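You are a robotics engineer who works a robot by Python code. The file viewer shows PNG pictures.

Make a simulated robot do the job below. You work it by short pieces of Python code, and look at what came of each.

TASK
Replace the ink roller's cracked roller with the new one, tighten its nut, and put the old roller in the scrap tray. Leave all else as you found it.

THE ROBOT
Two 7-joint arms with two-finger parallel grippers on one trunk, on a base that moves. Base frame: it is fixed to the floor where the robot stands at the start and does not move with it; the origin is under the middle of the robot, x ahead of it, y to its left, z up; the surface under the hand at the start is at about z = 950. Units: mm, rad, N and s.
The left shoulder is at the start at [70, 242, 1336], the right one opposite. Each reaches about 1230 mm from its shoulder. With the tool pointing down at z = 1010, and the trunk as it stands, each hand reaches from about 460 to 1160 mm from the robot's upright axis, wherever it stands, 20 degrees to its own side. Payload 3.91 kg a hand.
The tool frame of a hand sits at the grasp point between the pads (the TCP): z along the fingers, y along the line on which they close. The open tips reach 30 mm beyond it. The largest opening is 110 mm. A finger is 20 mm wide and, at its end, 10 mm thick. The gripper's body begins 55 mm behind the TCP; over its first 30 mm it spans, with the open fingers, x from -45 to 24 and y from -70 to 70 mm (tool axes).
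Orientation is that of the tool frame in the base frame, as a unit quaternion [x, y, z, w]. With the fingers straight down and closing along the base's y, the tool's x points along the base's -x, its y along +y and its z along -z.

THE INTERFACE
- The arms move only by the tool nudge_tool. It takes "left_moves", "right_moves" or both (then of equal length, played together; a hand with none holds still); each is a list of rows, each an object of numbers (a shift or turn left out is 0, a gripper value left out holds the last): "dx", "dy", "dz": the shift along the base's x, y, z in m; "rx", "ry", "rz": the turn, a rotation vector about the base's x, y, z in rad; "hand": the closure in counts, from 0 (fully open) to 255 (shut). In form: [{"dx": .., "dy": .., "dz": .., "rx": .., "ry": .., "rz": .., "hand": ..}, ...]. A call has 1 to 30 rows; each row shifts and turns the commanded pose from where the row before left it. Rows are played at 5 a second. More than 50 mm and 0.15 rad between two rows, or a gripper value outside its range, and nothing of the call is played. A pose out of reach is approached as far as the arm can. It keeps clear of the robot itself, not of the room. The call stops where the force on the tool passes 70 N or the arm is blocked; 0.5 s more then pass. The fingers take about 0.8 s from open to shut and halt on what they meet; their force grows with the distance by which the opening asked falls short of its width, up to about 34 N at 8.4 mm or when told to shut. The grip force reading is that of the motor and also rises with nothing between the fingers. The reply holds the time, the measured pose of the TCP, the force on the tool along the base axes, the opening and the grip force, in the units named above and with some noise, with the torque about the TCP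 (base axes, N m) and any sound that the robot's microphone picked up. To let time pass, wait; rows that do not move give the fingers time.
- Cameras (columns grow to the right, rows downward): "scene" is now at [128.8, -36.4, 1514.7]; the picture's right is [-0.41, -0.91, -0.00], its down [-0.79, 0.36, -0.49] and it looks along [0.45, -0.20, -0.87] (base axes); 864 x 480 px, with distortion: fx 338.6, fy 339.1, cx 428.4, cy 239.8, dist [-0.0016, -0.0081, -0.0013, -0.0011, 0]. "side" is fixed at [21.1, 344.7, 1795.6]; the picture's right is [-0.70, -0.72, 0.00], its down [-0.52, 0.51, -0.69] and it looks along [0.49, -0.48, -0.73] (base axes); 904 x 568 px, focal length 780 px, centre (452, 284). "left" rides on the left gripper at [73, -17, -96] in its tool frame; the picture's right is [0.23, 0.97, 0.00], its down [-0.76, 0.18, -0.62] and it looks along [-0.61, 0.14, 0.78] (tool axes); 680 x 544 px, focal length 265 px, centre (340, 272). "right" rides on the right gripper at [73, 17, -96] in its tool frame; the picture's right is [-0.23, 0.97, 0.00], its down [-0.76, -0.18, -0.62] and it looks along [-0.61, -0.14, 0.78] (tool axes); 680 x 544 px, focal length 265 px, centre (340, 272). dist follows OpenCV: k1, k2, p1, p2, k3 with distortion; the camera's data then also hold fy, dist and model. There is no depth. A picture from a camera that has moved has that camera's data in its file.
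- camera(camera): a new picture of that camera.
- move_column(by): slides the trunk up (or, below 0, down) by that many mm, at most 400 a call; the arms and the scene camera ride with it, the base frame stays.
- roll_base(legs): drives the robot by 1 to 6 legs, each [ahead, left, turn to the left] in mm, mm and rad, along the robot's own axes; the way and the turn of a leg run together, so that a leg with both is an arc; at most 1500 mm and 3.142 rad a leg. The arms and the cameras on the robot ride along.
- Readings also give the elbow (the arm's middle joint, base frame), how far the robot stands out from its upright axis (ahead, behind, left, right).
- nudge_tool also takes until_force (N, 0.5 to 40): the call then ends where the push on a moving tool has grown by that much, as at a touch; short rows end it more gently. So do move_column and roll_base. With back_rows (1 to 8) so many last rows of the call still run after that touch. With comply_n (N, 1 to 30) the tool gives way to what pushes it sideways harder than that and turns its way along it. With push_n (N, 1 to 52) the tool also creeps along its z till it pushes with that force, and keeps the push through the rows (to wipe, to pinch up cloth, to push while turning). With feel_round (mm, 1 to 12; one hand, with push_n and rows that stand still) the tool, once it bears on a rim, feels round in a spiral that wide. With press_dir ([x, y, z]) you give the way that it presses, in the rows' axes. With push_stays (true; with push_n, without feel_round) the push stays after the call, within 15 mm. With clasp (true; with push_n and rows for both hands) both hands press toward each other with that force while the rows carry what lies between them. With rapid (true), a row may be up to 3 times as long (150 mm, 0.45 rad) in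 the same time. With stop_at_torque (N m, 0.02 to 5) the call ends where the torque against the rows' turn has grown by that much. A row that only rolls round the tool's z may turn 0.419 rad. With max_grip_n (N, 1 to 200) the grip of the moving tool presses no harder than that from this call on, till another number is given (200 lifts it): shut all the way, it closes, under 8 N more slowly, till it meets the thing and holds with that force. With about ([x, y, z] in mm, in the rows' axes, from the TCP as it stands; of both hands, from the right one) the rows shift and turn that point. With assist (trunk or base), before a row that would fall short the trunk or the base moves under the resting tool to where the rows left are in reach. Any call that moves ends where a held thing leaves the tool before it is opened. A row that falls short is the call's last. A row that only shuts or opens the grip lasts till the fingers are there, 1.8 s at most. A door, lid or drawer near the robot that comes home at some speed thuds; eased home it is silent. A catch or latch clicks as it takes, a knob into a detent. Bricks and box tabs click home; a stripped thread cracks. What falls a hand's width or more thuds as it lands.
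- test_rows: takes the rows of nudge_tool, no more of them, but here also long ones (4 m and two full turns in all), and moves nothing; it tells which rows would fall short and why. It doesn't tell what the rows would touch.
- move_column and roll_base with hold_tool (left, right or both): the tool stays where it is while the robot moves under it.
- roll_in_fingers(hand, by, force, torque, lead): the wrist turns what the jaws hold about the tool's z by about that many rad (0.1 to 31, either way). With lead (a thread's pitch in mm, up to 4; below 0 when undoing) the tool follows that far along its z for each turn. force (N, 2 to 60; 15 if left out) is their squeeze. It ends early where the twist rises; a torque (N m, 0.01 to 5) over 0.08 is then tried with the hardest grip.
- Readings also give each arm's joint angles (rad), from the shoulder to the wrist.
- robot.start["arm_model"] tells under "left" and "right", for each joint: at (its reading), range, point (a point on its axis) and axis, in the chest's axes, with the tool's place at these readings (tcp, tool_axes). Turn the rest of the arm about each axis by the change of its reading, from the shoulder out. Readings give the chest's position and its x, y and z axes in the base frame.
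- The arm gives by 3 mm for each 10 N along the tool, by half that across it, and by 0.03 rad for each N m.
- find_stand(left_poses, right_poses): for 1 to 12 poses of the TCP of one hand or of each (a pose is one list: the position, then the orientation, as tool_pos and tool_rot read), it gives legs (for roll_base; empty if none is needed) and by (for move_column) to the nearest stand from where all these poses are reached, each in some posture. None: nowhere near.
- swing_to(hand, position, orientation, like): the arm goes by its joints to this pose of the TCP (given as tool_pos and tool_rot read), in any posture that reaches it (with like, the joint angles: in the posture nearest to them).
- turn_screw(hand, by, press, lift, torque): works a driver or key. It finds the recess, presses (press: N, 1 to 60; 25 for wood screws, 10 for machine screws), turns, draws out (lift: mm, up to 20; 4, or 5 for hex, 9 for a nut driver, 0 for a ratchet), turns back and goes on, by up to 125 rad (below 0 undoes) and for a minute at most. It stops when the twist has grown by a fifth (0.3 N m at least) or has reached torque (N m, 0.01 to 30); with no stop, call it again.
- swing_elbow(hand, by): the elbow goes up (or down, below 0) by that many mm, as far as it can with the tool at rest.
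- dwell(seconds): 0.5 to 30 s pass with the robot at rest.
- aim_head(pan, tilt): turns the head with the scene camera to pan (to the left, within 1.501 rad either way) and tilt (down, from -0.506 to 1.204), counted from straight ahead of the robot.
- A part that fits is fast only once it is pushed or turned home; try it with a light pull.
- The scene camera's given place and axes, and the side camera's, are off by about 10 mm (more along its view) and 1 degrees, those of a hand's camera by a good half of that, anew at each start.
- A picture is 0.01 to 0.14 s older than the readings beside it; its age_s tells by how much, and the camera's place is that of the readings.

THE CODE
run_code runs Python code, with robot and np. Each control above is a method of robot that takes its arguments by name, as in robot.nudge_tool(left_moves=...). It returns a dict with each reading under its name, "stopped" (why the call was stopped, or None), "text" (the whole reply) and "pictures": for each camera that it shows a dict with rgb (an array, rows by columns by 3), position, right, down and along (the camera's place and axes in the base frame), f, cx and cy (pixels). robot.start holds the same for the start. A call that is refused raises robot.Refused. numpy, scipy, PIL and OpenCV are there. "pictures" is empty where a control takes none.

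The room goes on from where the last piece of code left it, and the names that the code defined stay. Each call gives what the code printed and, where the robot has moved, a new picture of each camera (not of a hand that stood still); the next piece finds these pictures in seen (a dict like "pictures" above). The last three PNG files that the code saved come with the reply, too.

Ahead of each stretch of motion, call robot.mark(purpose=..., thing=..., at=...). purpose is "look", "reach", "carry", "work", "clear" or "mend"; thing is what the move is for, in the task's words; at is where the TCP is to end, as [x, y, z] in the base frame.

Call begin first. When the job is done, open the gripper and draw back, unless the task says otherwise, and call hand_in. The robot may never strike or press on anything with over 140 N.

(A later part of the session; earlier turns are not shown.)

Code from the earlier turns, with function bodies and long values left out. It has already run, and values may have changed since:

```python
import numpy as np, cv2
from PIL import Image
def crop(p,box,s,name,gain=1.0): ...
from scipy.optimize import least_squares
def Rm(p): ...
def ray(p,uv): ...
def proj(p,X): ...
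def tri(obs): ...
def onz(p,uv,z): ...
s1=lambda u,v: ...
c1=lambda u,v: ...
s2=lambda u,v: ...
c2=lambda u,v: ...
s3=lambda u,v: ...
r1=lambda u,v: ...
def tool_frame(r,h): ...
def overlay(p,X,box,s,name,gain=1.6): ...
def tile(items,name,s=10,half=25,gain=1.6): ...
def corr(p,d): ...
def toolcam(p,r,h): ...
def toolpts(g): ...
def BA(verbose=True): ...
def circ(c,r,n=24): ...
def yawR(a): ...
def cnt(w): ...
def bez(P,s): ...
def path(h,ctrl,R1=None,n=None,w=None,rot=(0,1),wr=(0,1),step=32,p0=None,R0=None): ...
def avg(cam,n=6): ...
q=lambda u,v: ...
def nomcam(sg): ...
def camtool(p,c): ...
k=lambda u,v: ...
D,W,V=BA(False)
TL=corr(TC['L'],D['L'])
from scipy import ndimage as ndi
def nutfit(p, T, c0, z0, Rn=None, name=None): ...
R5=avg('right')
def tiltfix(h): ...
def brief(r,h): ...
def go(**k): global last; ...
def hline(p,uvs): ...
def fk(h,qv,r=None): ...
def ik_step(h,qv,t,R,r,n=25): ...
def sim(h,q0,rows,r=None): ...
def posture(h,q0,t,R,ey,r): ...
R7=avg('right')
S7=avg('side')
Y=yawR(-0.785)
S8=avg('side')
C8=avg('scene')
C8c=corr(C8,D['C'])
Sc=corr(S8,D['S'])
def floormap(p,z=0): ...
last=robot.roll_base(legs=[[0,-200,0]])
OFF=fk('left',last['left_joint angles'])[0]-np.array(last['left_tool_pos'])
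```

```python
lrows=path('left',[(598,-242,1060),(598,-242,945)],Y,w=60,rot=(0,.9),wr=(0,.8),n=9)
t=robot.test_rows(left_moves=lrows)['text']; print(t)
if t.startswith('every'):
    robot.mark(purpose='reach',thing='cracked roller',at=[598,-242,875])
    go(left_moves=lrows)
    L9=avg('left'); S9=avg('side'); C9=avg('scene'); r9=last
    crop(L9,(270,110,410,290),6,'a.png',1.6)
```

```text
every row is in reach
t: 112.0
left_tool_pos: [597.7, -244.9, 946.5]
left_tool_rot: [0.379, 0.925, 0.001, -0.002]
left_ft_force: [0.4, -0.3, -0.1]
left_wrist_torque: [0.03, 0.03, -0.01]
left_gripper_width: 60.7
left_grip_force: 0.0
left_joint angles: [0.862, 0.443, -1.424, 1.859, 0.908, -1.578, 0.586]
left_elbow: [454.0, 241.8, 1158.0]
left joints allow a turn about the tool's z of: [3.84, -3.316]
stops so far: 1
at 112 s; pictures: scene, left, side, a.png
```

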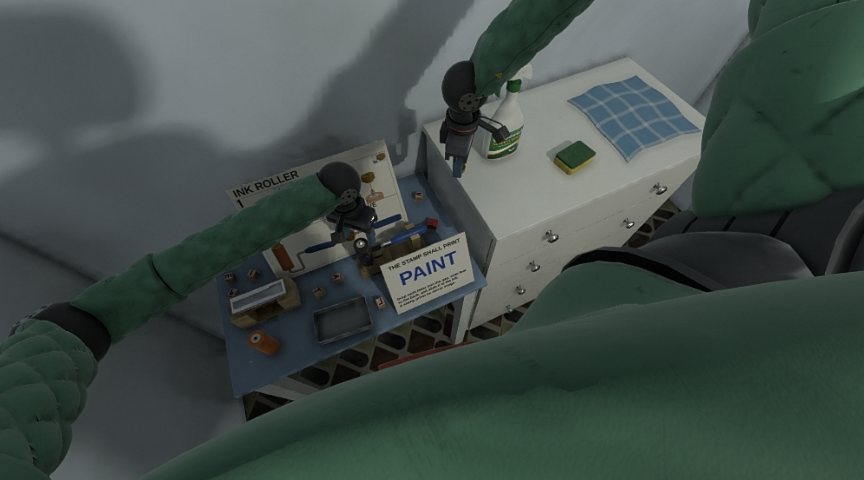

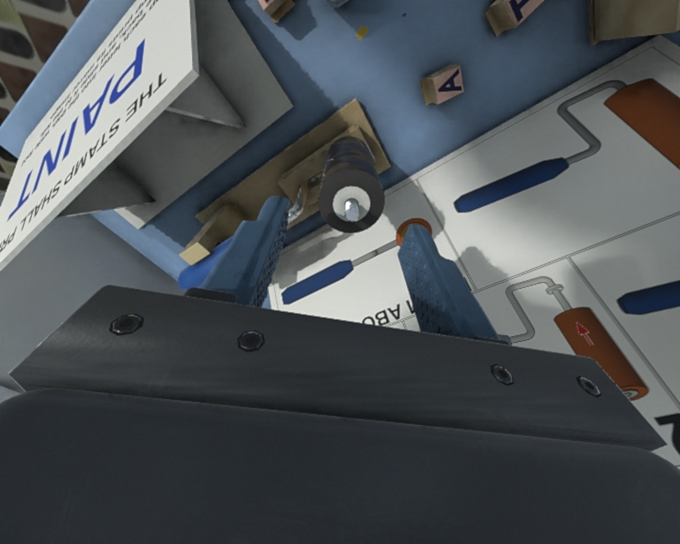

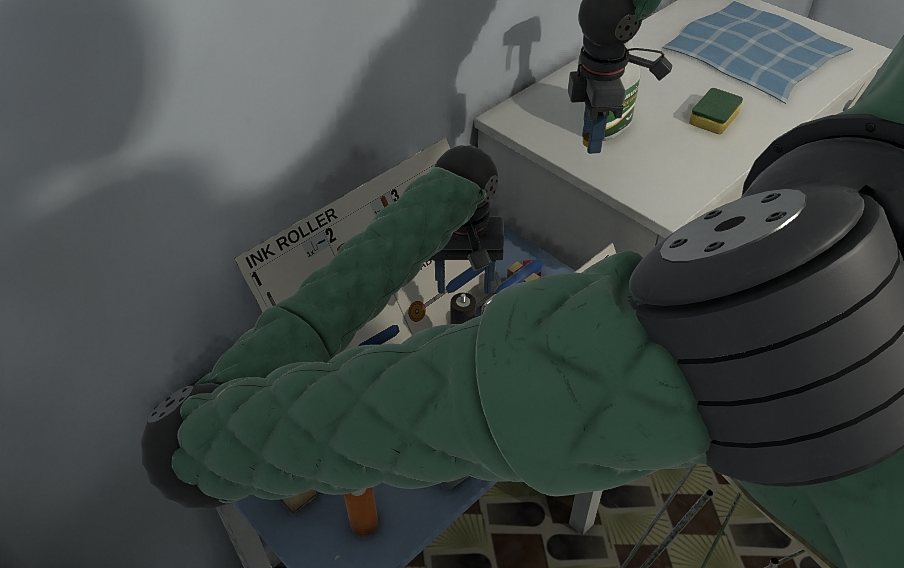

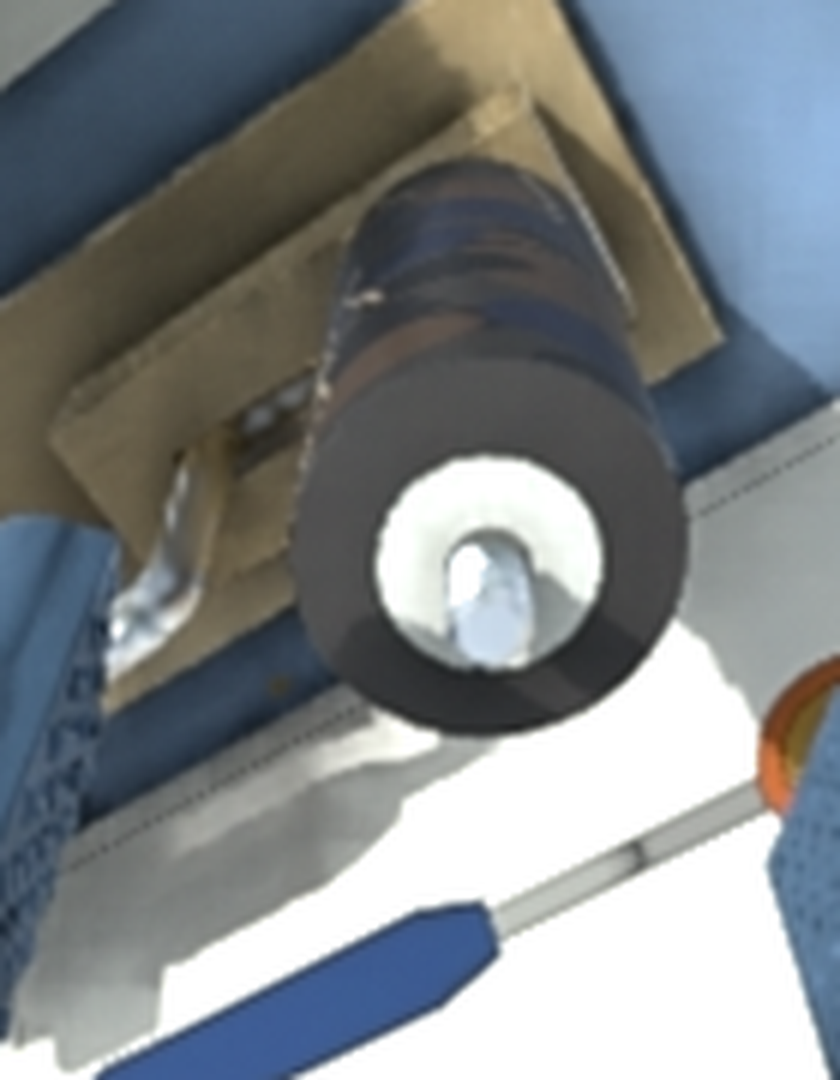

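```python
def edges(p,c0,r0,r1,asp=1.0,angs=None,chan=None,sign=-1):
    im=ndi.gaussian_filter(p['rgb'].astype(float),(0.5,0.5,0)); Yv=im.mean(2) if chan is None else im@np.array(chan)
    E=[]
    for a in (np.linspace(0,2*np.pi,60,endpoint=False) if angs is None else angs):
        d=np.array([np.cos(a),asp*np.sin(a)]); r=np.arange(r0,r1,.1); Q=np.array(c0)+r[:,None]*d
        v=ndi.map_coordinates(Yv,[Q[:,1]-.5,Q[:,0]-.5],order=3); g=np.gradient(v); E.append(Q[np.argmax(sign*g if sign else abs(g))])
    return np.array(E)
def circfit(T,E,z):
    Q=np.array([(lambda o,d:o+d*(z-o[2])/d[2])(*ray(T,e)) for e in E])[:,:2]
    s=least_squares(lambda x:np.linalg.norm(Q-x[:2],axis=1)-x[2],np.r_[Q.mean(0),10],loss='cauchy',f_scale=.2)
    return s.x.round(2),round(float(np.median(abs(s.fun))),2)
Eh=edges(L9,(351.7,204),15,23,0.95); Eo=edges(L9,(352,201),28,37,0.97,np.linspace(-.3,np.pi+.1,40),sign=1)
t9,R9=tool_frame(last,'left')
for z in (54,56,58): 
    c=circfit(TL,Eh,z); print(z,c,circfit(TL,Eo,z+2),(t9+R9@np.r_[c[0][:2],z]).round(1))
Sc=corr(S7,D['S']); Es=edges(S7,(463.2,301.3),4,10,.75)
for z in (888,890,892): print(z,circfit(Sc,Es,z))
print('axle tip',onz(TL,(270+492/6,110+630/6),43))
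print(tri([(Sc,(463.2,301.3)),(corr(R7,D['R']),(270+332/5,130+184/5)),(corr(L9,D['L']),(351.7,204.2))]))
```

```text
54 (array([ 3.25,  2.3 , 10.9 ]), 0.05) (array([ 3.05,  2.33, 19.65]), 0.08) [ 596.8 -240.8  892.5]
56 (array([ 2.42,  2.57, 11.05]), 0.05) (array([ 2.22,  2.6 , 19.91]), 0.08) [ 597.6 -241.2  890.5]
58 (array([ 1.59,  2.84, 11.2 ]), 0.05) (array([ 1.4 ,  2.87, 20.18]), 0.08) [ 598.4 -241.6  888.5]
888 (array([ 597.42, -241.78,   11.32]), 0.17)
890 (array([ 596.16, -240.5 ,   11.29]), 0.17)
892 (array([ 594.89, -239.22,   11.27]), 0.17)
axle tip [ 2.   2.5 43. ]
(array([ 596.6, -240.6,  891. ]), [0.9, 1.0, 1.2])
at 112 s; pictures: none, as the robot has not moved
```

```python
rows=[dict(dy=.002,dz=-.018),dict(dy=.0015,dz=-.026,hand=cnt(54)),dict(dz=-.016,hand=cnt(50)),dict(dz=-.006),dict(dz=0.),dict(hand=255)]
go(left_moves=rows,max_grip_n=25)
L10=avg('left'); S10=avg('side'); C10=avg('scene'); r10=last
crop(L10,(260,150,440,350),5,'a.png',1.6)
```

```text
t: 114.3
left_tool_pos: [596.9, -240.5, 881.4]
left_tool_rot: [0.383, 0.924, 0.004, 0.0]
left_ft_force: [1.4, 0.1, 1.7]
left_mean force: [0.81, -0.04, 0.54]
left_wrist_torque: [-0.01, -0.11, 0.03]
left_gripper_width: 38.2
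left_grip_force: 20.5
left_joint angles: [0.82, 0.435, -1.47, 1.773, 0.848, -1.487, 0.548]
left_elbow: [441.8, 237.3, 1143.7]
left joints allow a turn about the tool's z of: [3.84, -3.316]
stops so far: 1
at 114 s; pictures: scene, left, side, a.png
```

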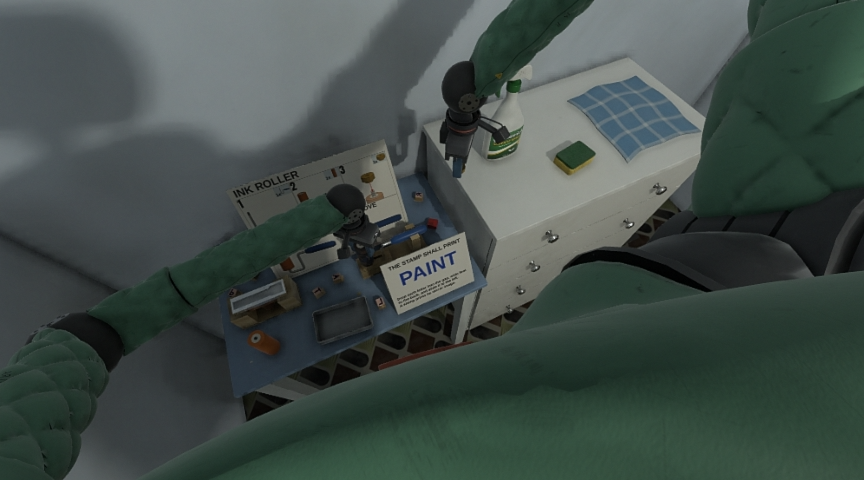

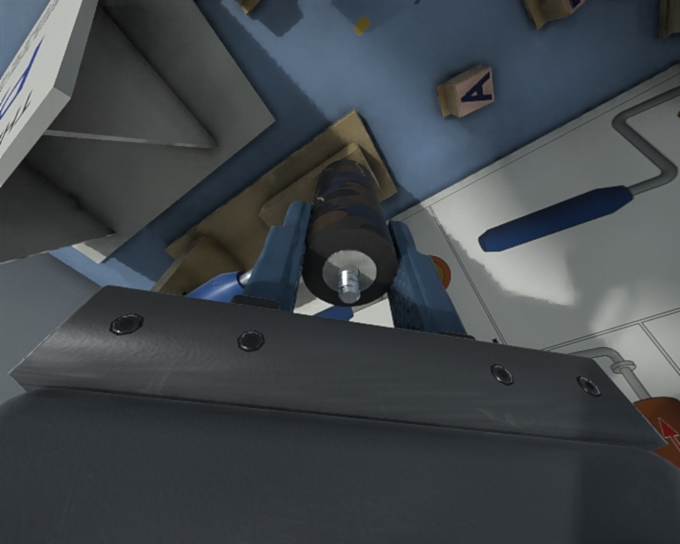

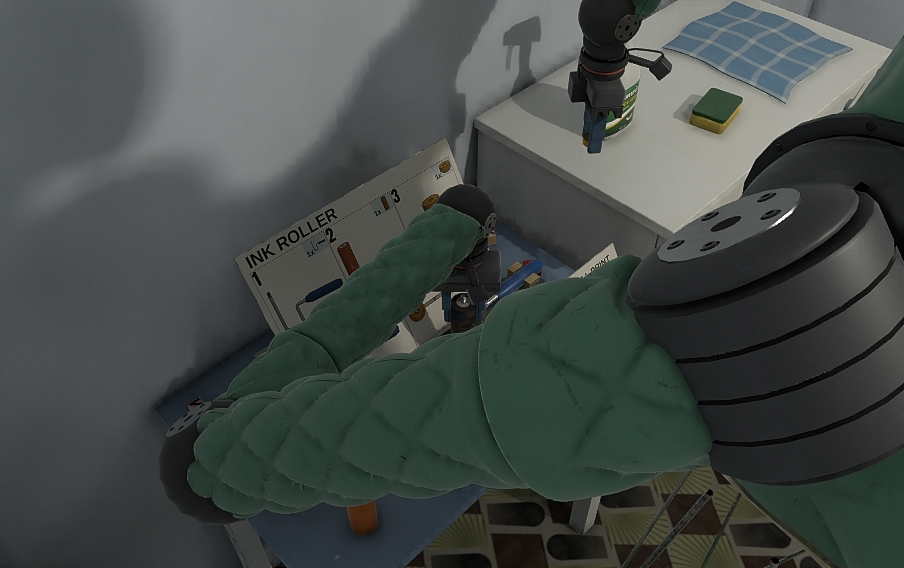

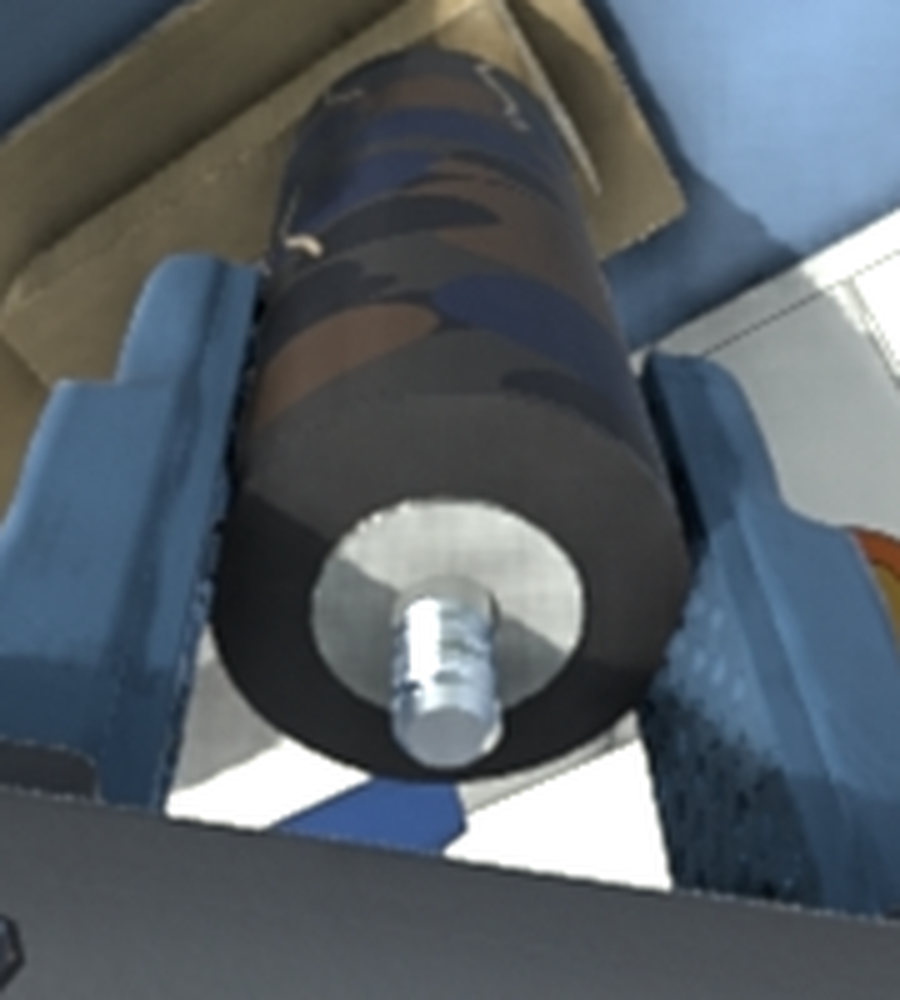

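```python
Eh10=edges(L10,(349.7,272),22,32,0.82)
for z in (-10,-9,-8): print(z,circfit(TL,Eh10,z))
print('tip',onz(TL,(260+446/5,150+736/5),-22))
robot.mark(purpose='carry',thing='cracked roller',at=[468,-130,843])
go(left_moves=[dict(dz=.005),dict(dz=.008)]+[dict(dz=.01)]*4+[dict(dz=.007)])
L11=avg('left'); crop(L11,(230,110,450,350),4,'a.png',1.6)
```

```text
-10 (array([ 1.88, -0.4 , 10.76]), 0.09)
-9 (array([ 1.12, -0.19, 10.89]), 0.09)
-8 (array([ 0.36,  0.02, 11.02]), 0.09)
tip [  0.3  -0.4 -22. ]
t: 116.1
left_tool_pos: [596.8, -240.2, 941.1]
left_tool_rot: [0.383, 0.924, 0.002, -0.003]
left_ft_force: [-0.2, -0.2, -1.9]
left_wrist_torque: [-0.01, -0.04, 0.03]
left_gripper_width: 38.2
left_grip_force: 20.6
left_joint angles: [0.859, 0.449, -1.428, 1.855, 0.901, -1.573, 0.574]
left_elbow: [453.2, 242.3, 1160.7]
left joints allow a turn about the tool's z of: [3.84, -3.316]
stops so far: 1
at 116 s; pictures: scene, left, side, a.png
```

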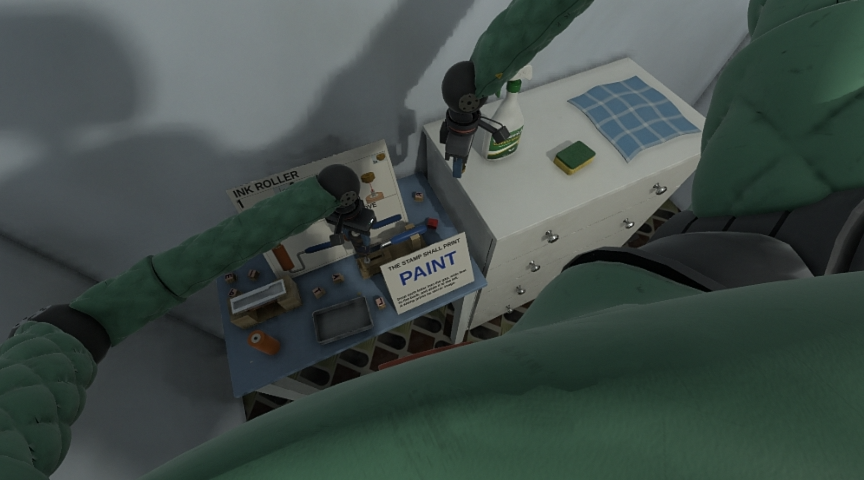

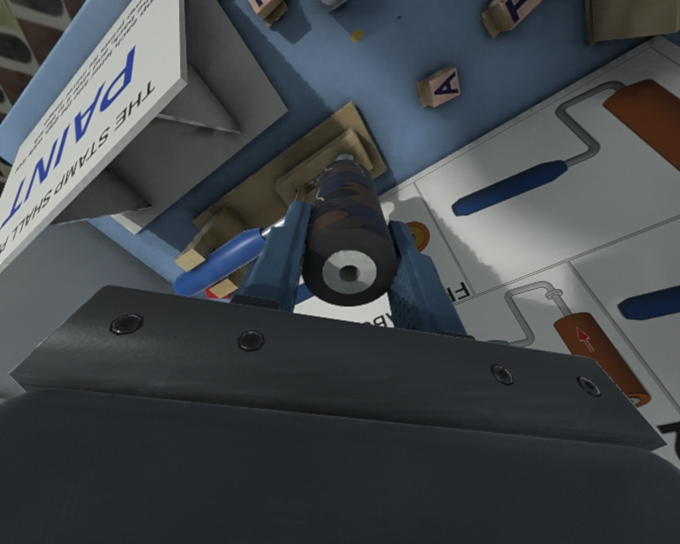

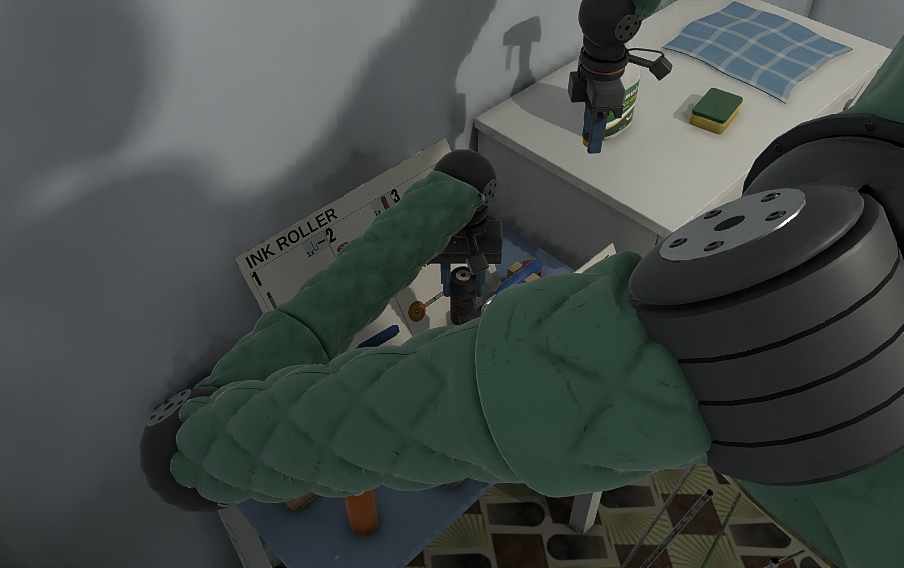

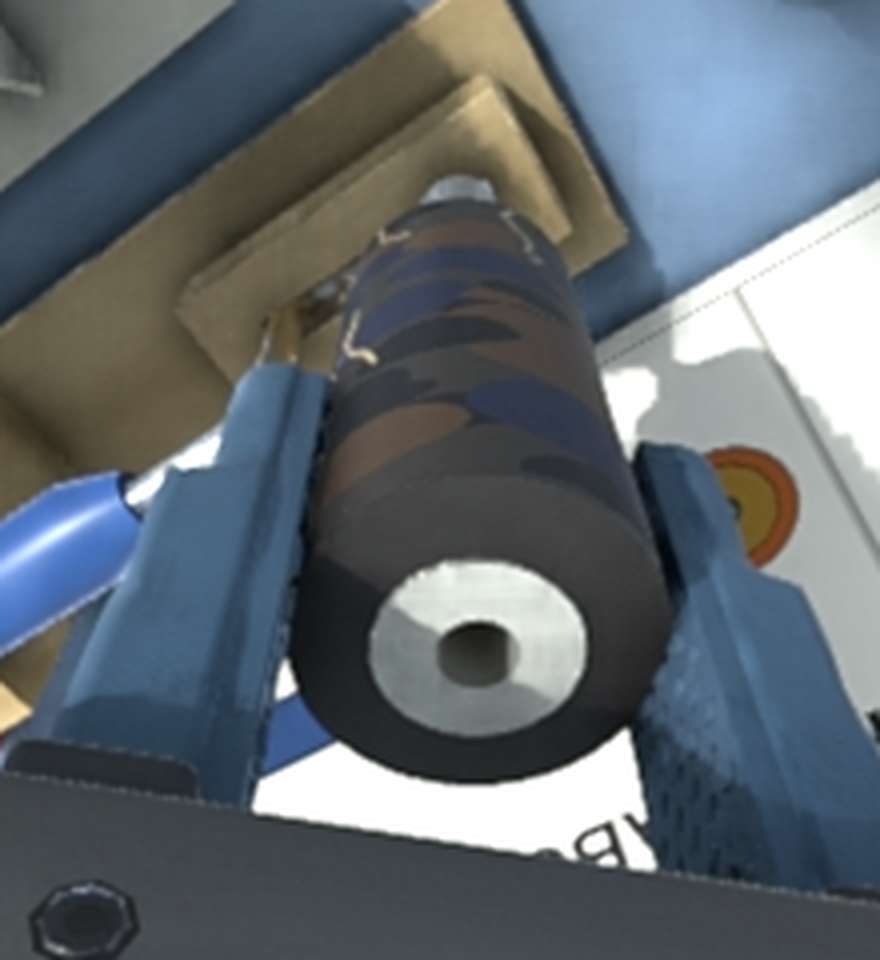

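```python
go(left_moves=[dict(dz=.009)]+[dict(dz=.013)]*4+[dict(dz=.009)])
L12=avg('left'); S12=avg('side',10); C12=avg('scene',10); r12=last
crop(L12,(230,110,450,350),4,'a.png',1.6)
a=overlay(corr(S12,D['S']),[[597,-240.5,903]],(430,220,500,330),9,'b.png',2)
b=overlay(corr(C12,D['C']),[[597,-240.5,903]],(320,180,400,290),9,'b.png',2.4)
Image.fromarray(np.hstack([a,b])).save('b.png')
R7c=corr(R7,D['R'])
for uv in [(470,38),(410,102),(468,177),(525,134)]: print(onz(R7c,uv,776))
for ty in (-120,-150):
    rows=path('left',[(470,ty,1011),(470,ty,850)]); o=sim('left',last['left_joint angles'],rows); print(ty,o[-1][0].round(2),o[-1][2].round(0))
```

```text
t: 117.7
left_tool_pos: [596.4, -240.6, 1009.1]
left_tool_rot: [0.383, 0.924, 0.003, -0.001]
left_ft_force: [-0.5, 0.8, -1.2]
left_wrist_torque: [-0.01, 0.03, 0.04]
left_gripper_width: 38.2
left_grip_force: 20.4
left_joint angles: [0.92, 0.459, -1.391, 1.941, 0.976, -1.655, 0.616]
left_elbow: [473.3, 250.3, 1185.0]
left joints allow a turn about the tool's z of: [3.84, -2.793]
stops so far: 1
[ 421.9 -185.9  776. ]
[ 504.8 -195.   776. ]
[518.3 -58.9 776. ]
[436.9 -46.  776. ]
-120 [ 0.7   0.7  -1.53  2.04  0.72 -1.42  0.61] [ 355.  362. 1148.]
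-150 [ 0.7   0.64 -1.54  2.02  0.72 -1.45  0.64] [ 368.  337. 1137.]
at 118 s; pictures: scene, left, side, a.png, b.png
```

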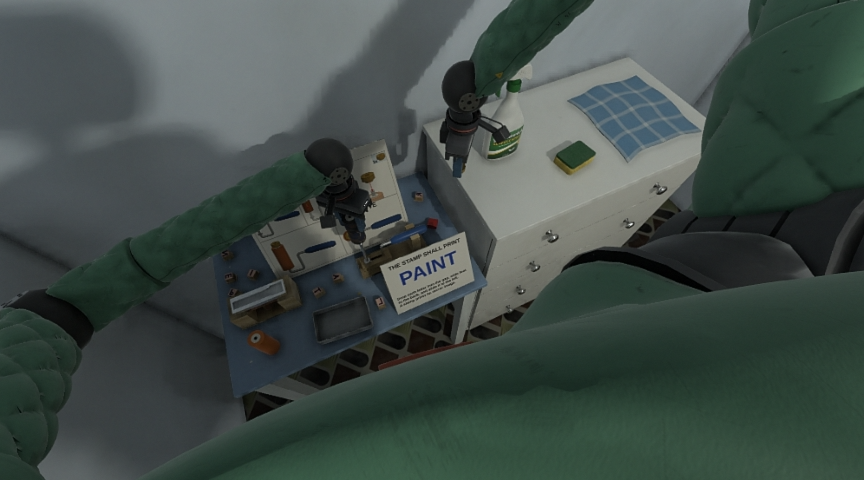

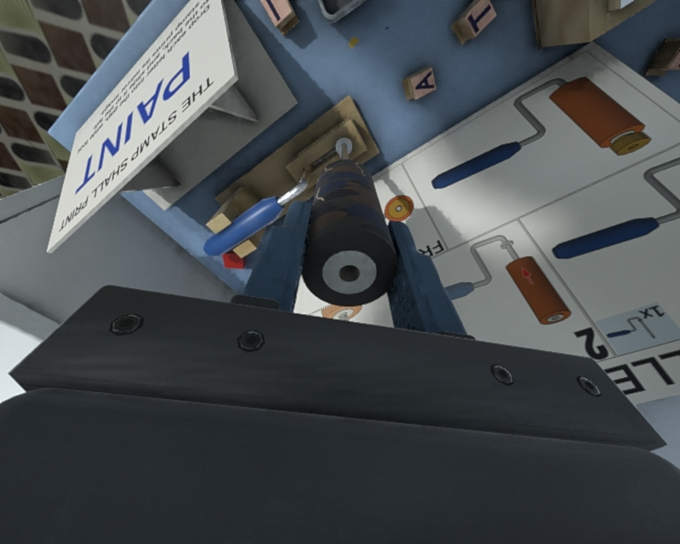

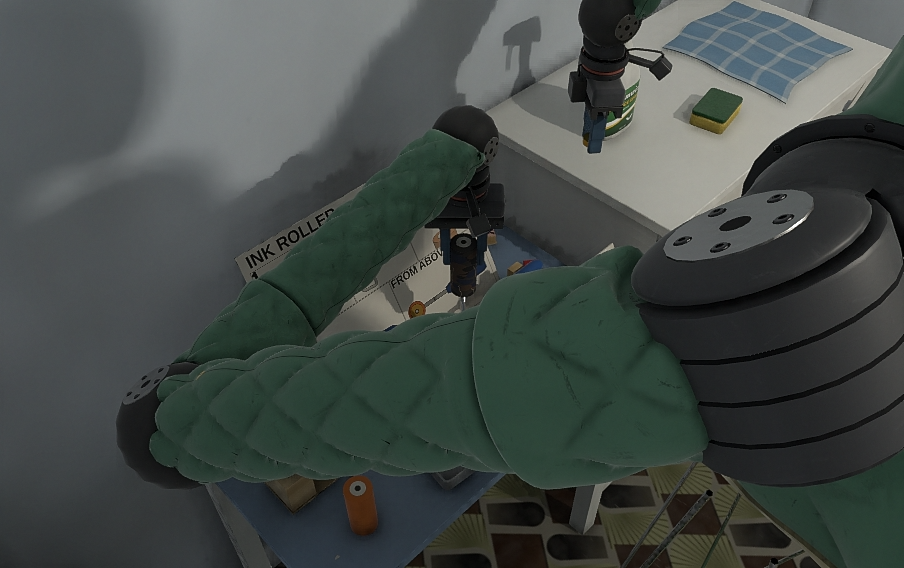

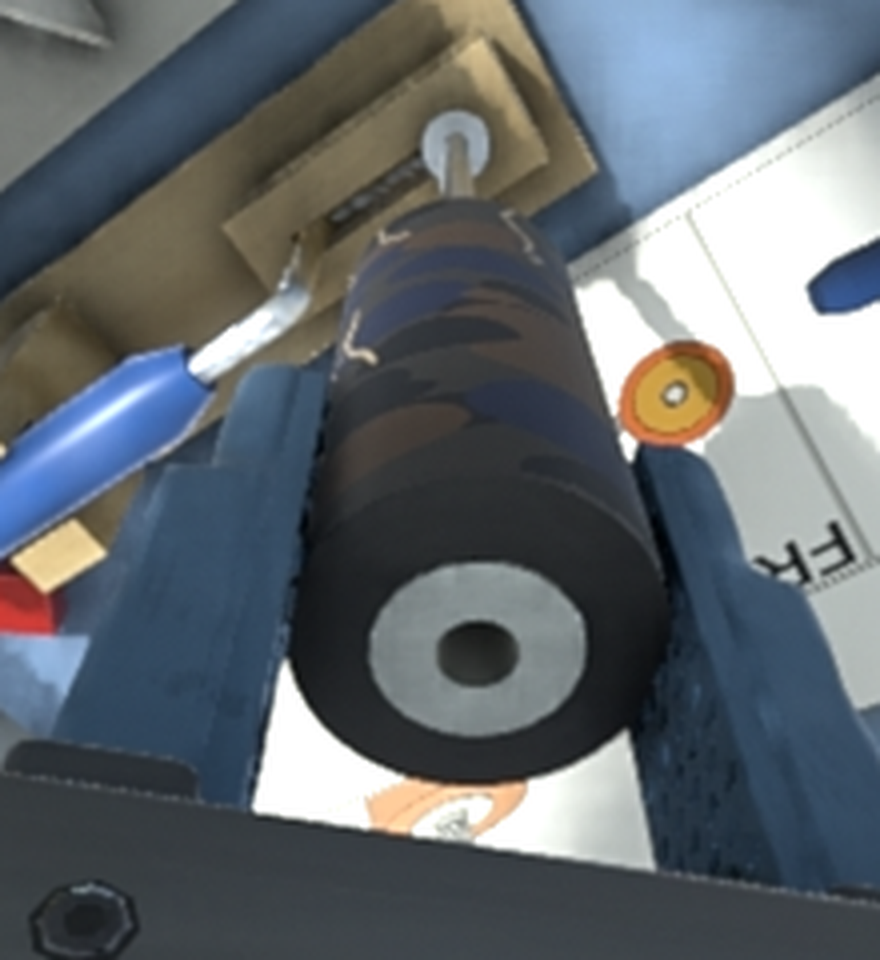

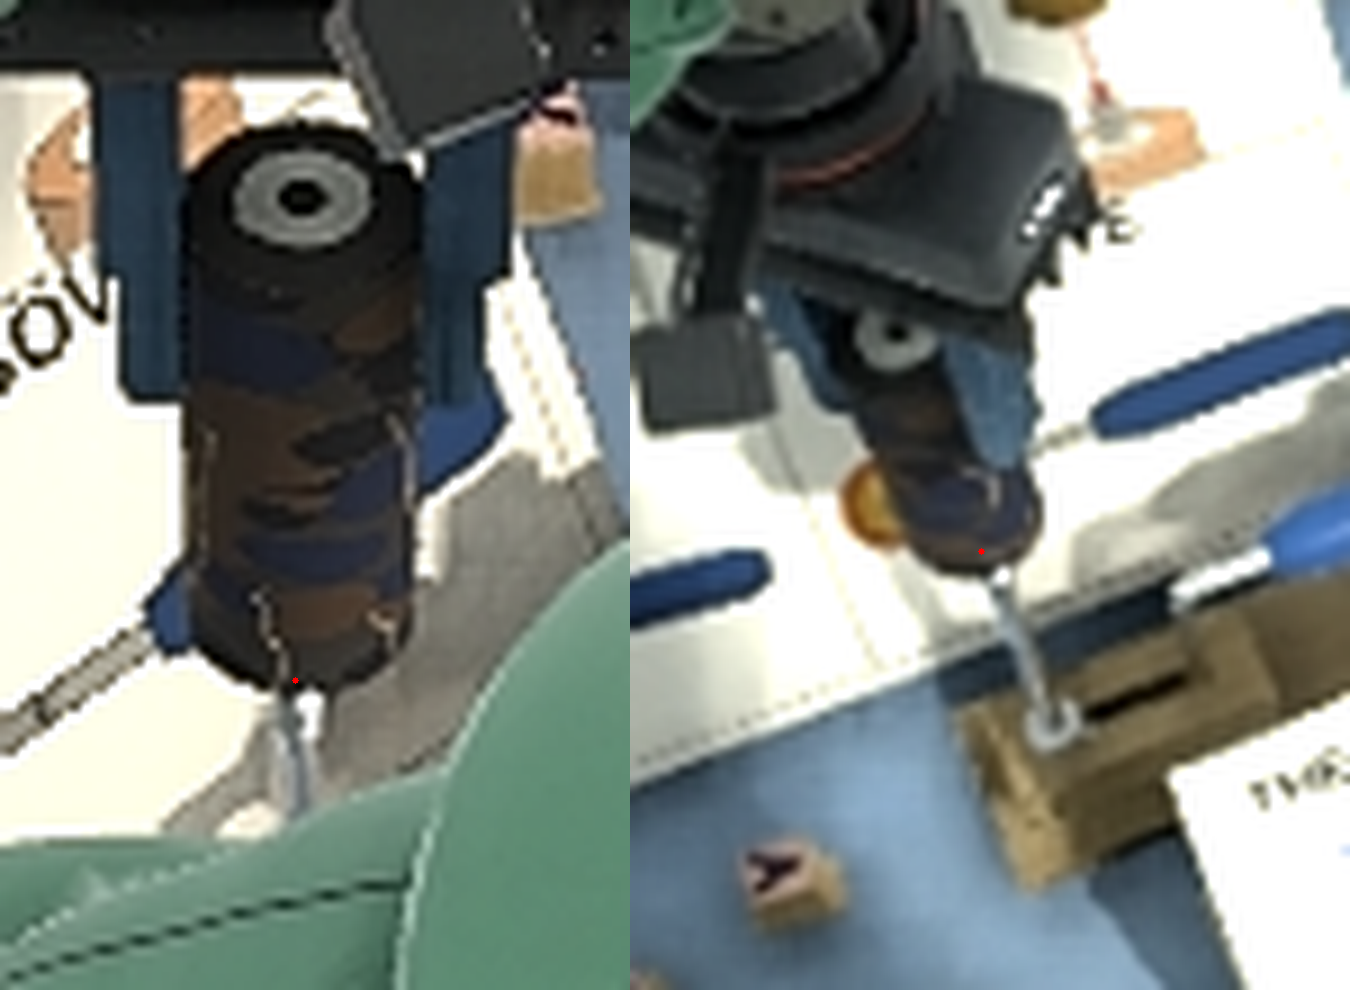

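```python
rows=path('left',[(530,-160,1015),(468,-140,990),(468,-140,853)],n=10)
t=robot.test_rows(left_moves=rows)['text']; print(t)
if t.startswith('every'):
    robot.mark(purpose='carry',thing='cracked roller',at=[468,-140,843])
    go(left_moves=rows)
    if not last['stopped']:
        go(left_moves=[dict(dz=-.002)]*10,until_force=2.5)
```

```text
every row is in reach
t: 120.2
left_tool_pos: [468.5, -141.0, 854.4]
left_tool_rot: [0.383, 0.924, 0.003, -0.001]
left_ft_force: [-0.7, 0.5, -2.1]
left_wrist_torque: [-0.02, 0.02, -0.01]
left_gripper_width: 38.2
left_grip_force: 20.4
left_joint angles: [0.698, 0.656, -1.532, 2.03, 0.719, -1.445, 0.632]
left_elbow: [360.8, 338.3, 1139.3]
left joints allow a turn about the tool's z of: [4.189, -3.491]
stops so far: 1
t: 122.1
left_tool_pos: [467.8, -139.0, 844.8]
left_tool_rot: [0.383, 0.924, 0.002, -0.001]
left_ft_force: [0.5, 0.1, 0.0]
left_wrist_torque: [-0.03, 0.07, 0.04]
left_gripper_width: 38.2
left_grip_force: 19.7
left_joint angles: [0.689, 0.653, -1.534, 2.016, 0.712, -1.435, 0.627]
left_elbow: [355.8, 339.7, 1134.2]
left joints allow a turn about the tool's z of: [4.189, -3.491]
stops so far: 1
stopped in row 7 (left hand): the force on the tool changed by as much as was asked; the commanded pose now lies on the row's line, as far along as the tool got
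at 122 s; pictures: scene, left, side
```

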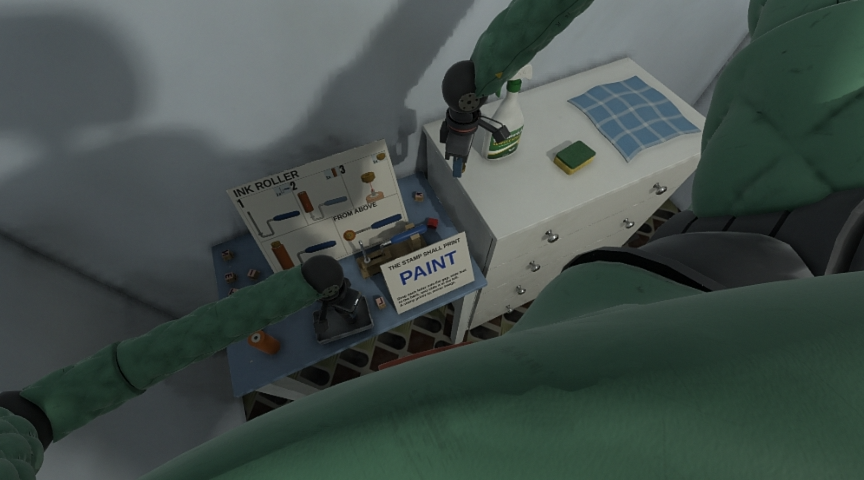

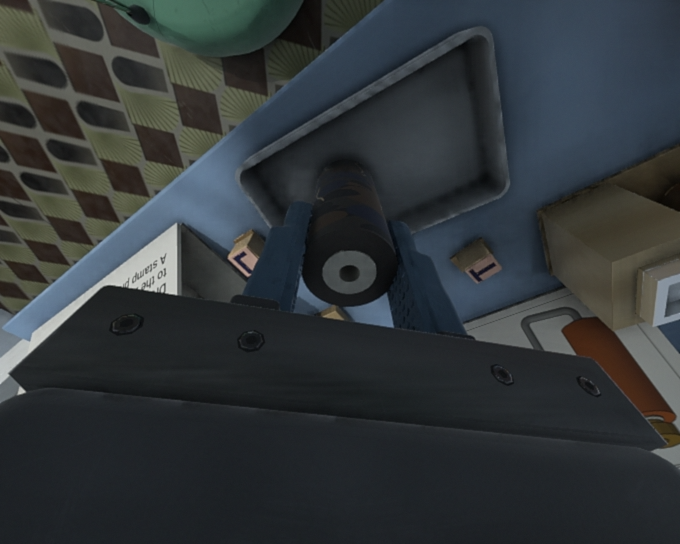

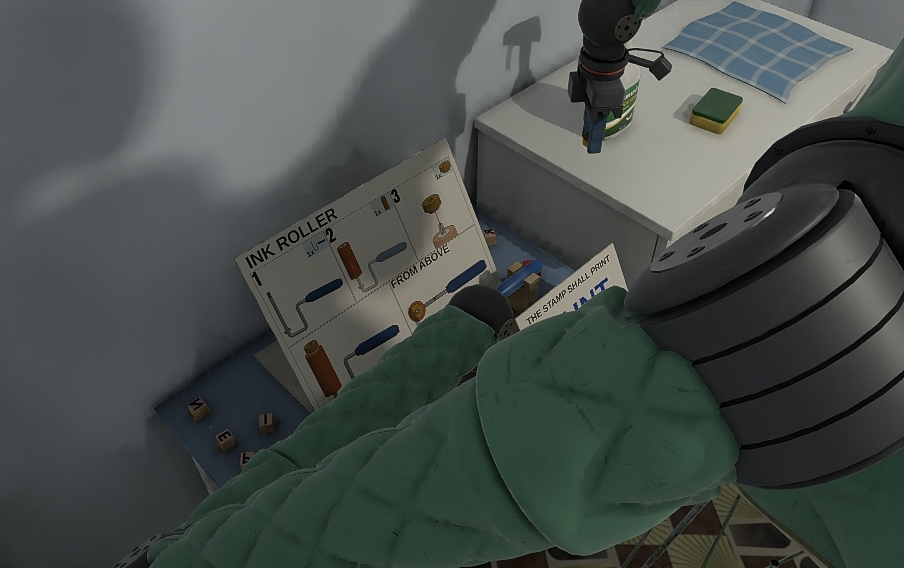

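```python
robot.mark(purpose='clear',thing='cracked roller',at=[468,-139,905])
go(left_moves=[dict(hand=cnt(62)),dict(dz=.014),dict(dz=.028),dict(dz=.018)])
C13=avg('scene',10); S13=avg('side',10); L13=avg('left')
o=sim('left',r10['left_joint angles'],[dict(dz=.032)]*4); print('sim lift',o[-1][0].round(3),o[-1][2].round(0),r12['left_joint angles'],r12['left_elbow'])
OFF=fk('left',last['left_joint angles'])[0]-np.array(last['left_tool_pos']); print(OFF)
for ey in (300,330,360):
    q1=posture('left',np.array(last['left_joint angles']),np.array([481,74.5,905])+OFF,Y.as_matrix(),ey,last)
    print('ey',ey,q1.round(2)); 
    print([(fk('left',qq)[0]-OFF).round(0).tolist() for qq in np.linspace(last['left_joint angles'],q1,7)])
    print([(fk('left',qq)[2][3]).round(0).tolist() for qq in np.linspace(last['left_joint angles'],q1,7)])
    qv=q1
    for sg in [path('left',[(481,74,841)],p0=(481,74,905),R0=Y),path('left',[(481,74,930),(520,-100,1030),(597,-240,1020)],p0=(481,74,841),R0=Y)]:
        o=sim('left',qv,sg); qv=o[-1][0]; print(qv.round(2),o[-1][2].round(0),'max y',max(x[2][1] for x in o).round(0),'min j6',min(x[0][5] for x in o).round(2))
```

```text
t: 124.4
left_tool_pos: [467.7, -139.7, 904.6]
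left_tool_rot: [0.382, 0.924, 0.002, -0.002]
left_ft_force: [-0.2, 1.6, 0.3]
left_wrist_torque: [-0.02, -0.01, 0.01]
left_gripper_width: 62.2
left_grip_force: 0.1
left_joint angles: [0.724, 0.674, -1.496, 2.114, 0.764, -1.52, 0.651]
left_elbow: [367.9, 348.7, 1154.2]
left joints allow a turn about the tool's z of: [4.189, -3.491]
stops so far: 1
sim lift [ 0.917  0.457 -1.392  1.937  0.968 -1.652  0.614] [ 474.  250. 1185.] [0.92, 0.459, -1.391, 1.941, 0.976, -1.655, 0.616] [473.3, 250.3, 1185.0]
[-5.42994457  3.63120928  5.16805018]
ey 300 [-0.15  0.51 -0.27  2.16  0.45 -1.82 -0.28]
[[468.0, -140.0, 905.0], [483.0, -153.0, 921.0], [499.0, -146.0, 933.0], [512.0, -117.0, 937.0], [516.0, -69.0, 932.0], [507.0, -4.0, 920.0], [481.0, 74.0, 905.0]]
[[369.0, 353.0, 1152.0], [328.0, 342.0, 1110.0], [280.0, 332.0, 1075.0], [226.0, 322.0, 1045.0], [167.0, 314.0, 1024.0], [103.0, 307.0, 1011.0], [36.0, 300.0, 1008.0]]
[-0.17  0.5  -0.3   2.05  0.41 -1.7  -0.31] [  24.  292. 1005.] max y 297.0 min j6 -1.76
[ 0.51  0.27 -0.89  1.94  0.61 -2.    0.28] [ 348.  162. 1033.] max y 293.0 min j6 -2.01
ey 330 [-0.12  0.58 -0.33  2.16  0.5  -1.79 -0.21]
[[468.0, -140.0, 905.0], [481.0, -147.0, 918.0], [494.0, -136.0, 927.0], [505.0, -106.0, 929.0], [509.0, -60.0, 925.0], [502.0, 1.0, 916.0], [481.0, 75.0, 905.0]]
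[[369.0, 353.0, 1152.0], [328.0, 347.0, 1114.0], [280.0, 342.0, 1082.0], [228.0, 337.0, 1056.0], [171.0, 334.0, 1037.0], [112.0, 332.0, 1027.0], [50.0, 330.0, 1025.0]]
[-0.15  0.56 -0.36  2.05  0.46 -1.67 -0.25] [  38.  321. 1020.] max y 326.0 min j6 -1.73
[ 0.51  0.27 -0.89  1.94  0.61 -2.    0.28] [ 348.  162. 1033.] max y 322.0 min j6 -2.01
ey 360 [-0.09  0.65 -0.4   2.16  0.55 -1.75 -0.14]
[[468.0, -140.0, 905.0], [479.0, -141.0, 915.0], [490.0, -126.0, 921.0], [499.0, -95.0, 922.0], [502.0, -50.0, 919.0], [497.0, 7.0, 912.0], [481.0, 75.0, 905.0]]
[[369.0, 353.0, 1152.0], [327.0, 352.0, 1118.0], [281.0, 352.0, 1090.0], [231.0, 353.0, 1068.0], [178.0, 355.0, 1053.0], [122.0, 357.0, 1045.0], [66.0, 360.0, 1044.0]]
[-0.11  0.63 -0.43  2.05  0.5  -1.63 -0.18] [  55.  349. 1037.] max y 355.0 min j6 -1.69
[ 0.51  0.27 -0.89  1.94  0.61 -2.    0.28] [ 348.  162. 1033.] max y 351.0 min j6 -2.01
at 124 s; pictures: scene, left, side
```

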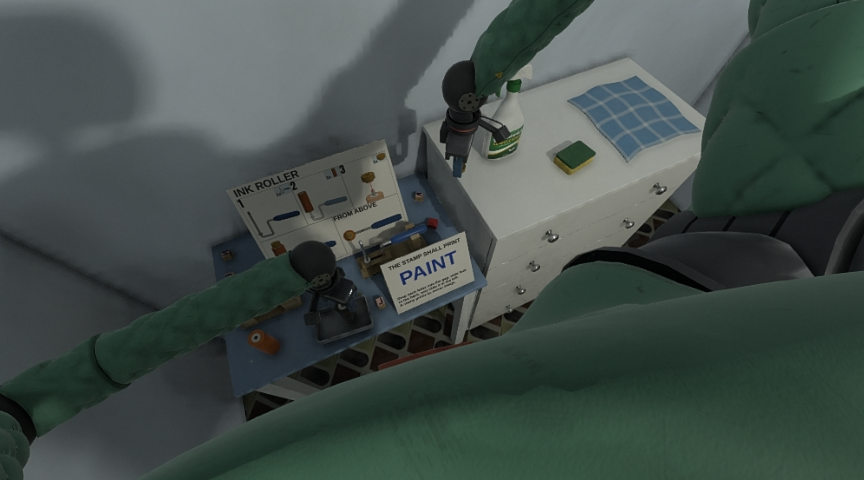

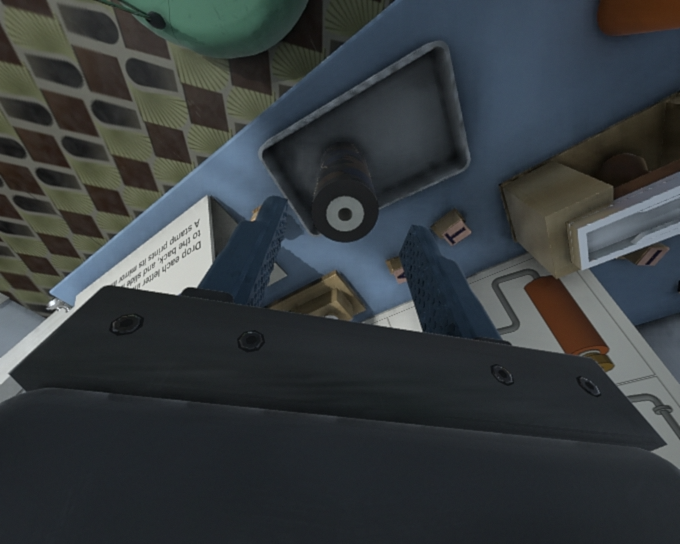

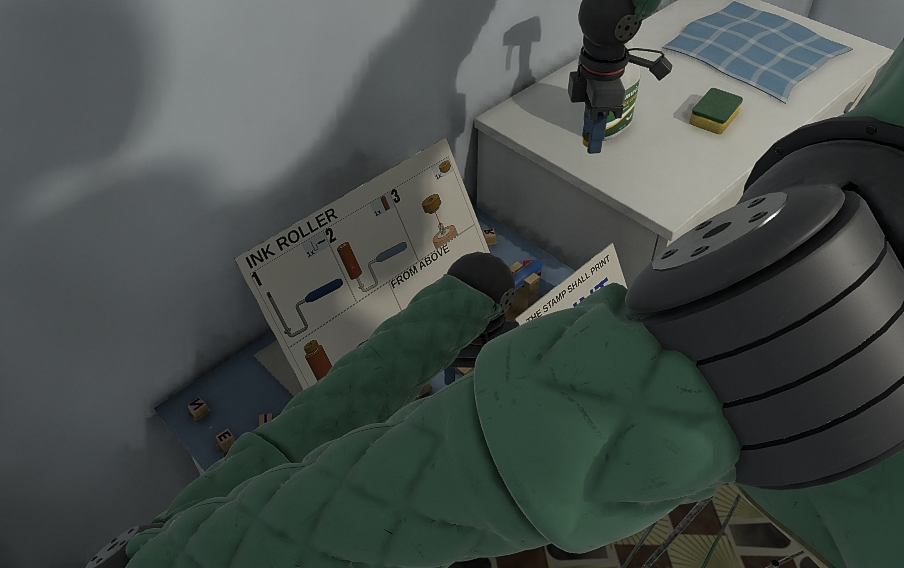

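```python
q1=posture('left',np.array(last['left_joint angles']),np.array([481,74.5,902])+OFF,Y.as_matrix(),345,last)
robot.mark(purpose='reach',thing='new roller',at=[481,74.5,842])
last=robot.swing_to(hand='left',position=[481,74.5,902],orientation=[float(x) for x in Y.as_quat()],like=[float(x) for x in q1]); brief(last,'left'); print(q1.round(3))
L14=avg('left'); r14=last; crop(L14,(270,110,410,290),6,'a.png',1.6)
S14=avg('side',10); C14=avg('scene',10)
a=overlay(corr(S14,D['S']),[[597,-240.5,903],[597,-240.5,790]],(430,260,500,370),9,'b.png',1.5)
b=overlay(corr(C14,D['C']),[[597,-240.5,903],[597,-240.5,790]],(320,180,400,290),9,'b.png',2)
Image.fromarray(np.hstack([a,b])).save('b.png')
```

```text
t: 128.2
left_tool_pos: [481.0, 74.5, 902.1]
left_tool_rot: [0.383, 0.924, -0.001, 0.001]
left_ft_force: [0.3, -0.1, 0.0]
left_wrist_torque: [-0.02, 0.01, -0.01]
left_gripper_width: 62.2
left_grip_force: 0.1
left_joint angles: [-0.106, 0.628, -0.375, 2.149, 0.538, -1.742, -0.171]
left_elbow: [57.3, 347.9, 1038.6]
stops so far: 1
[-0.111  0.615 -0.363  2.152  0.527 -1.762 -0.18 ]
at 128 s; pictures: scene, left, side, a.png, b.png
```

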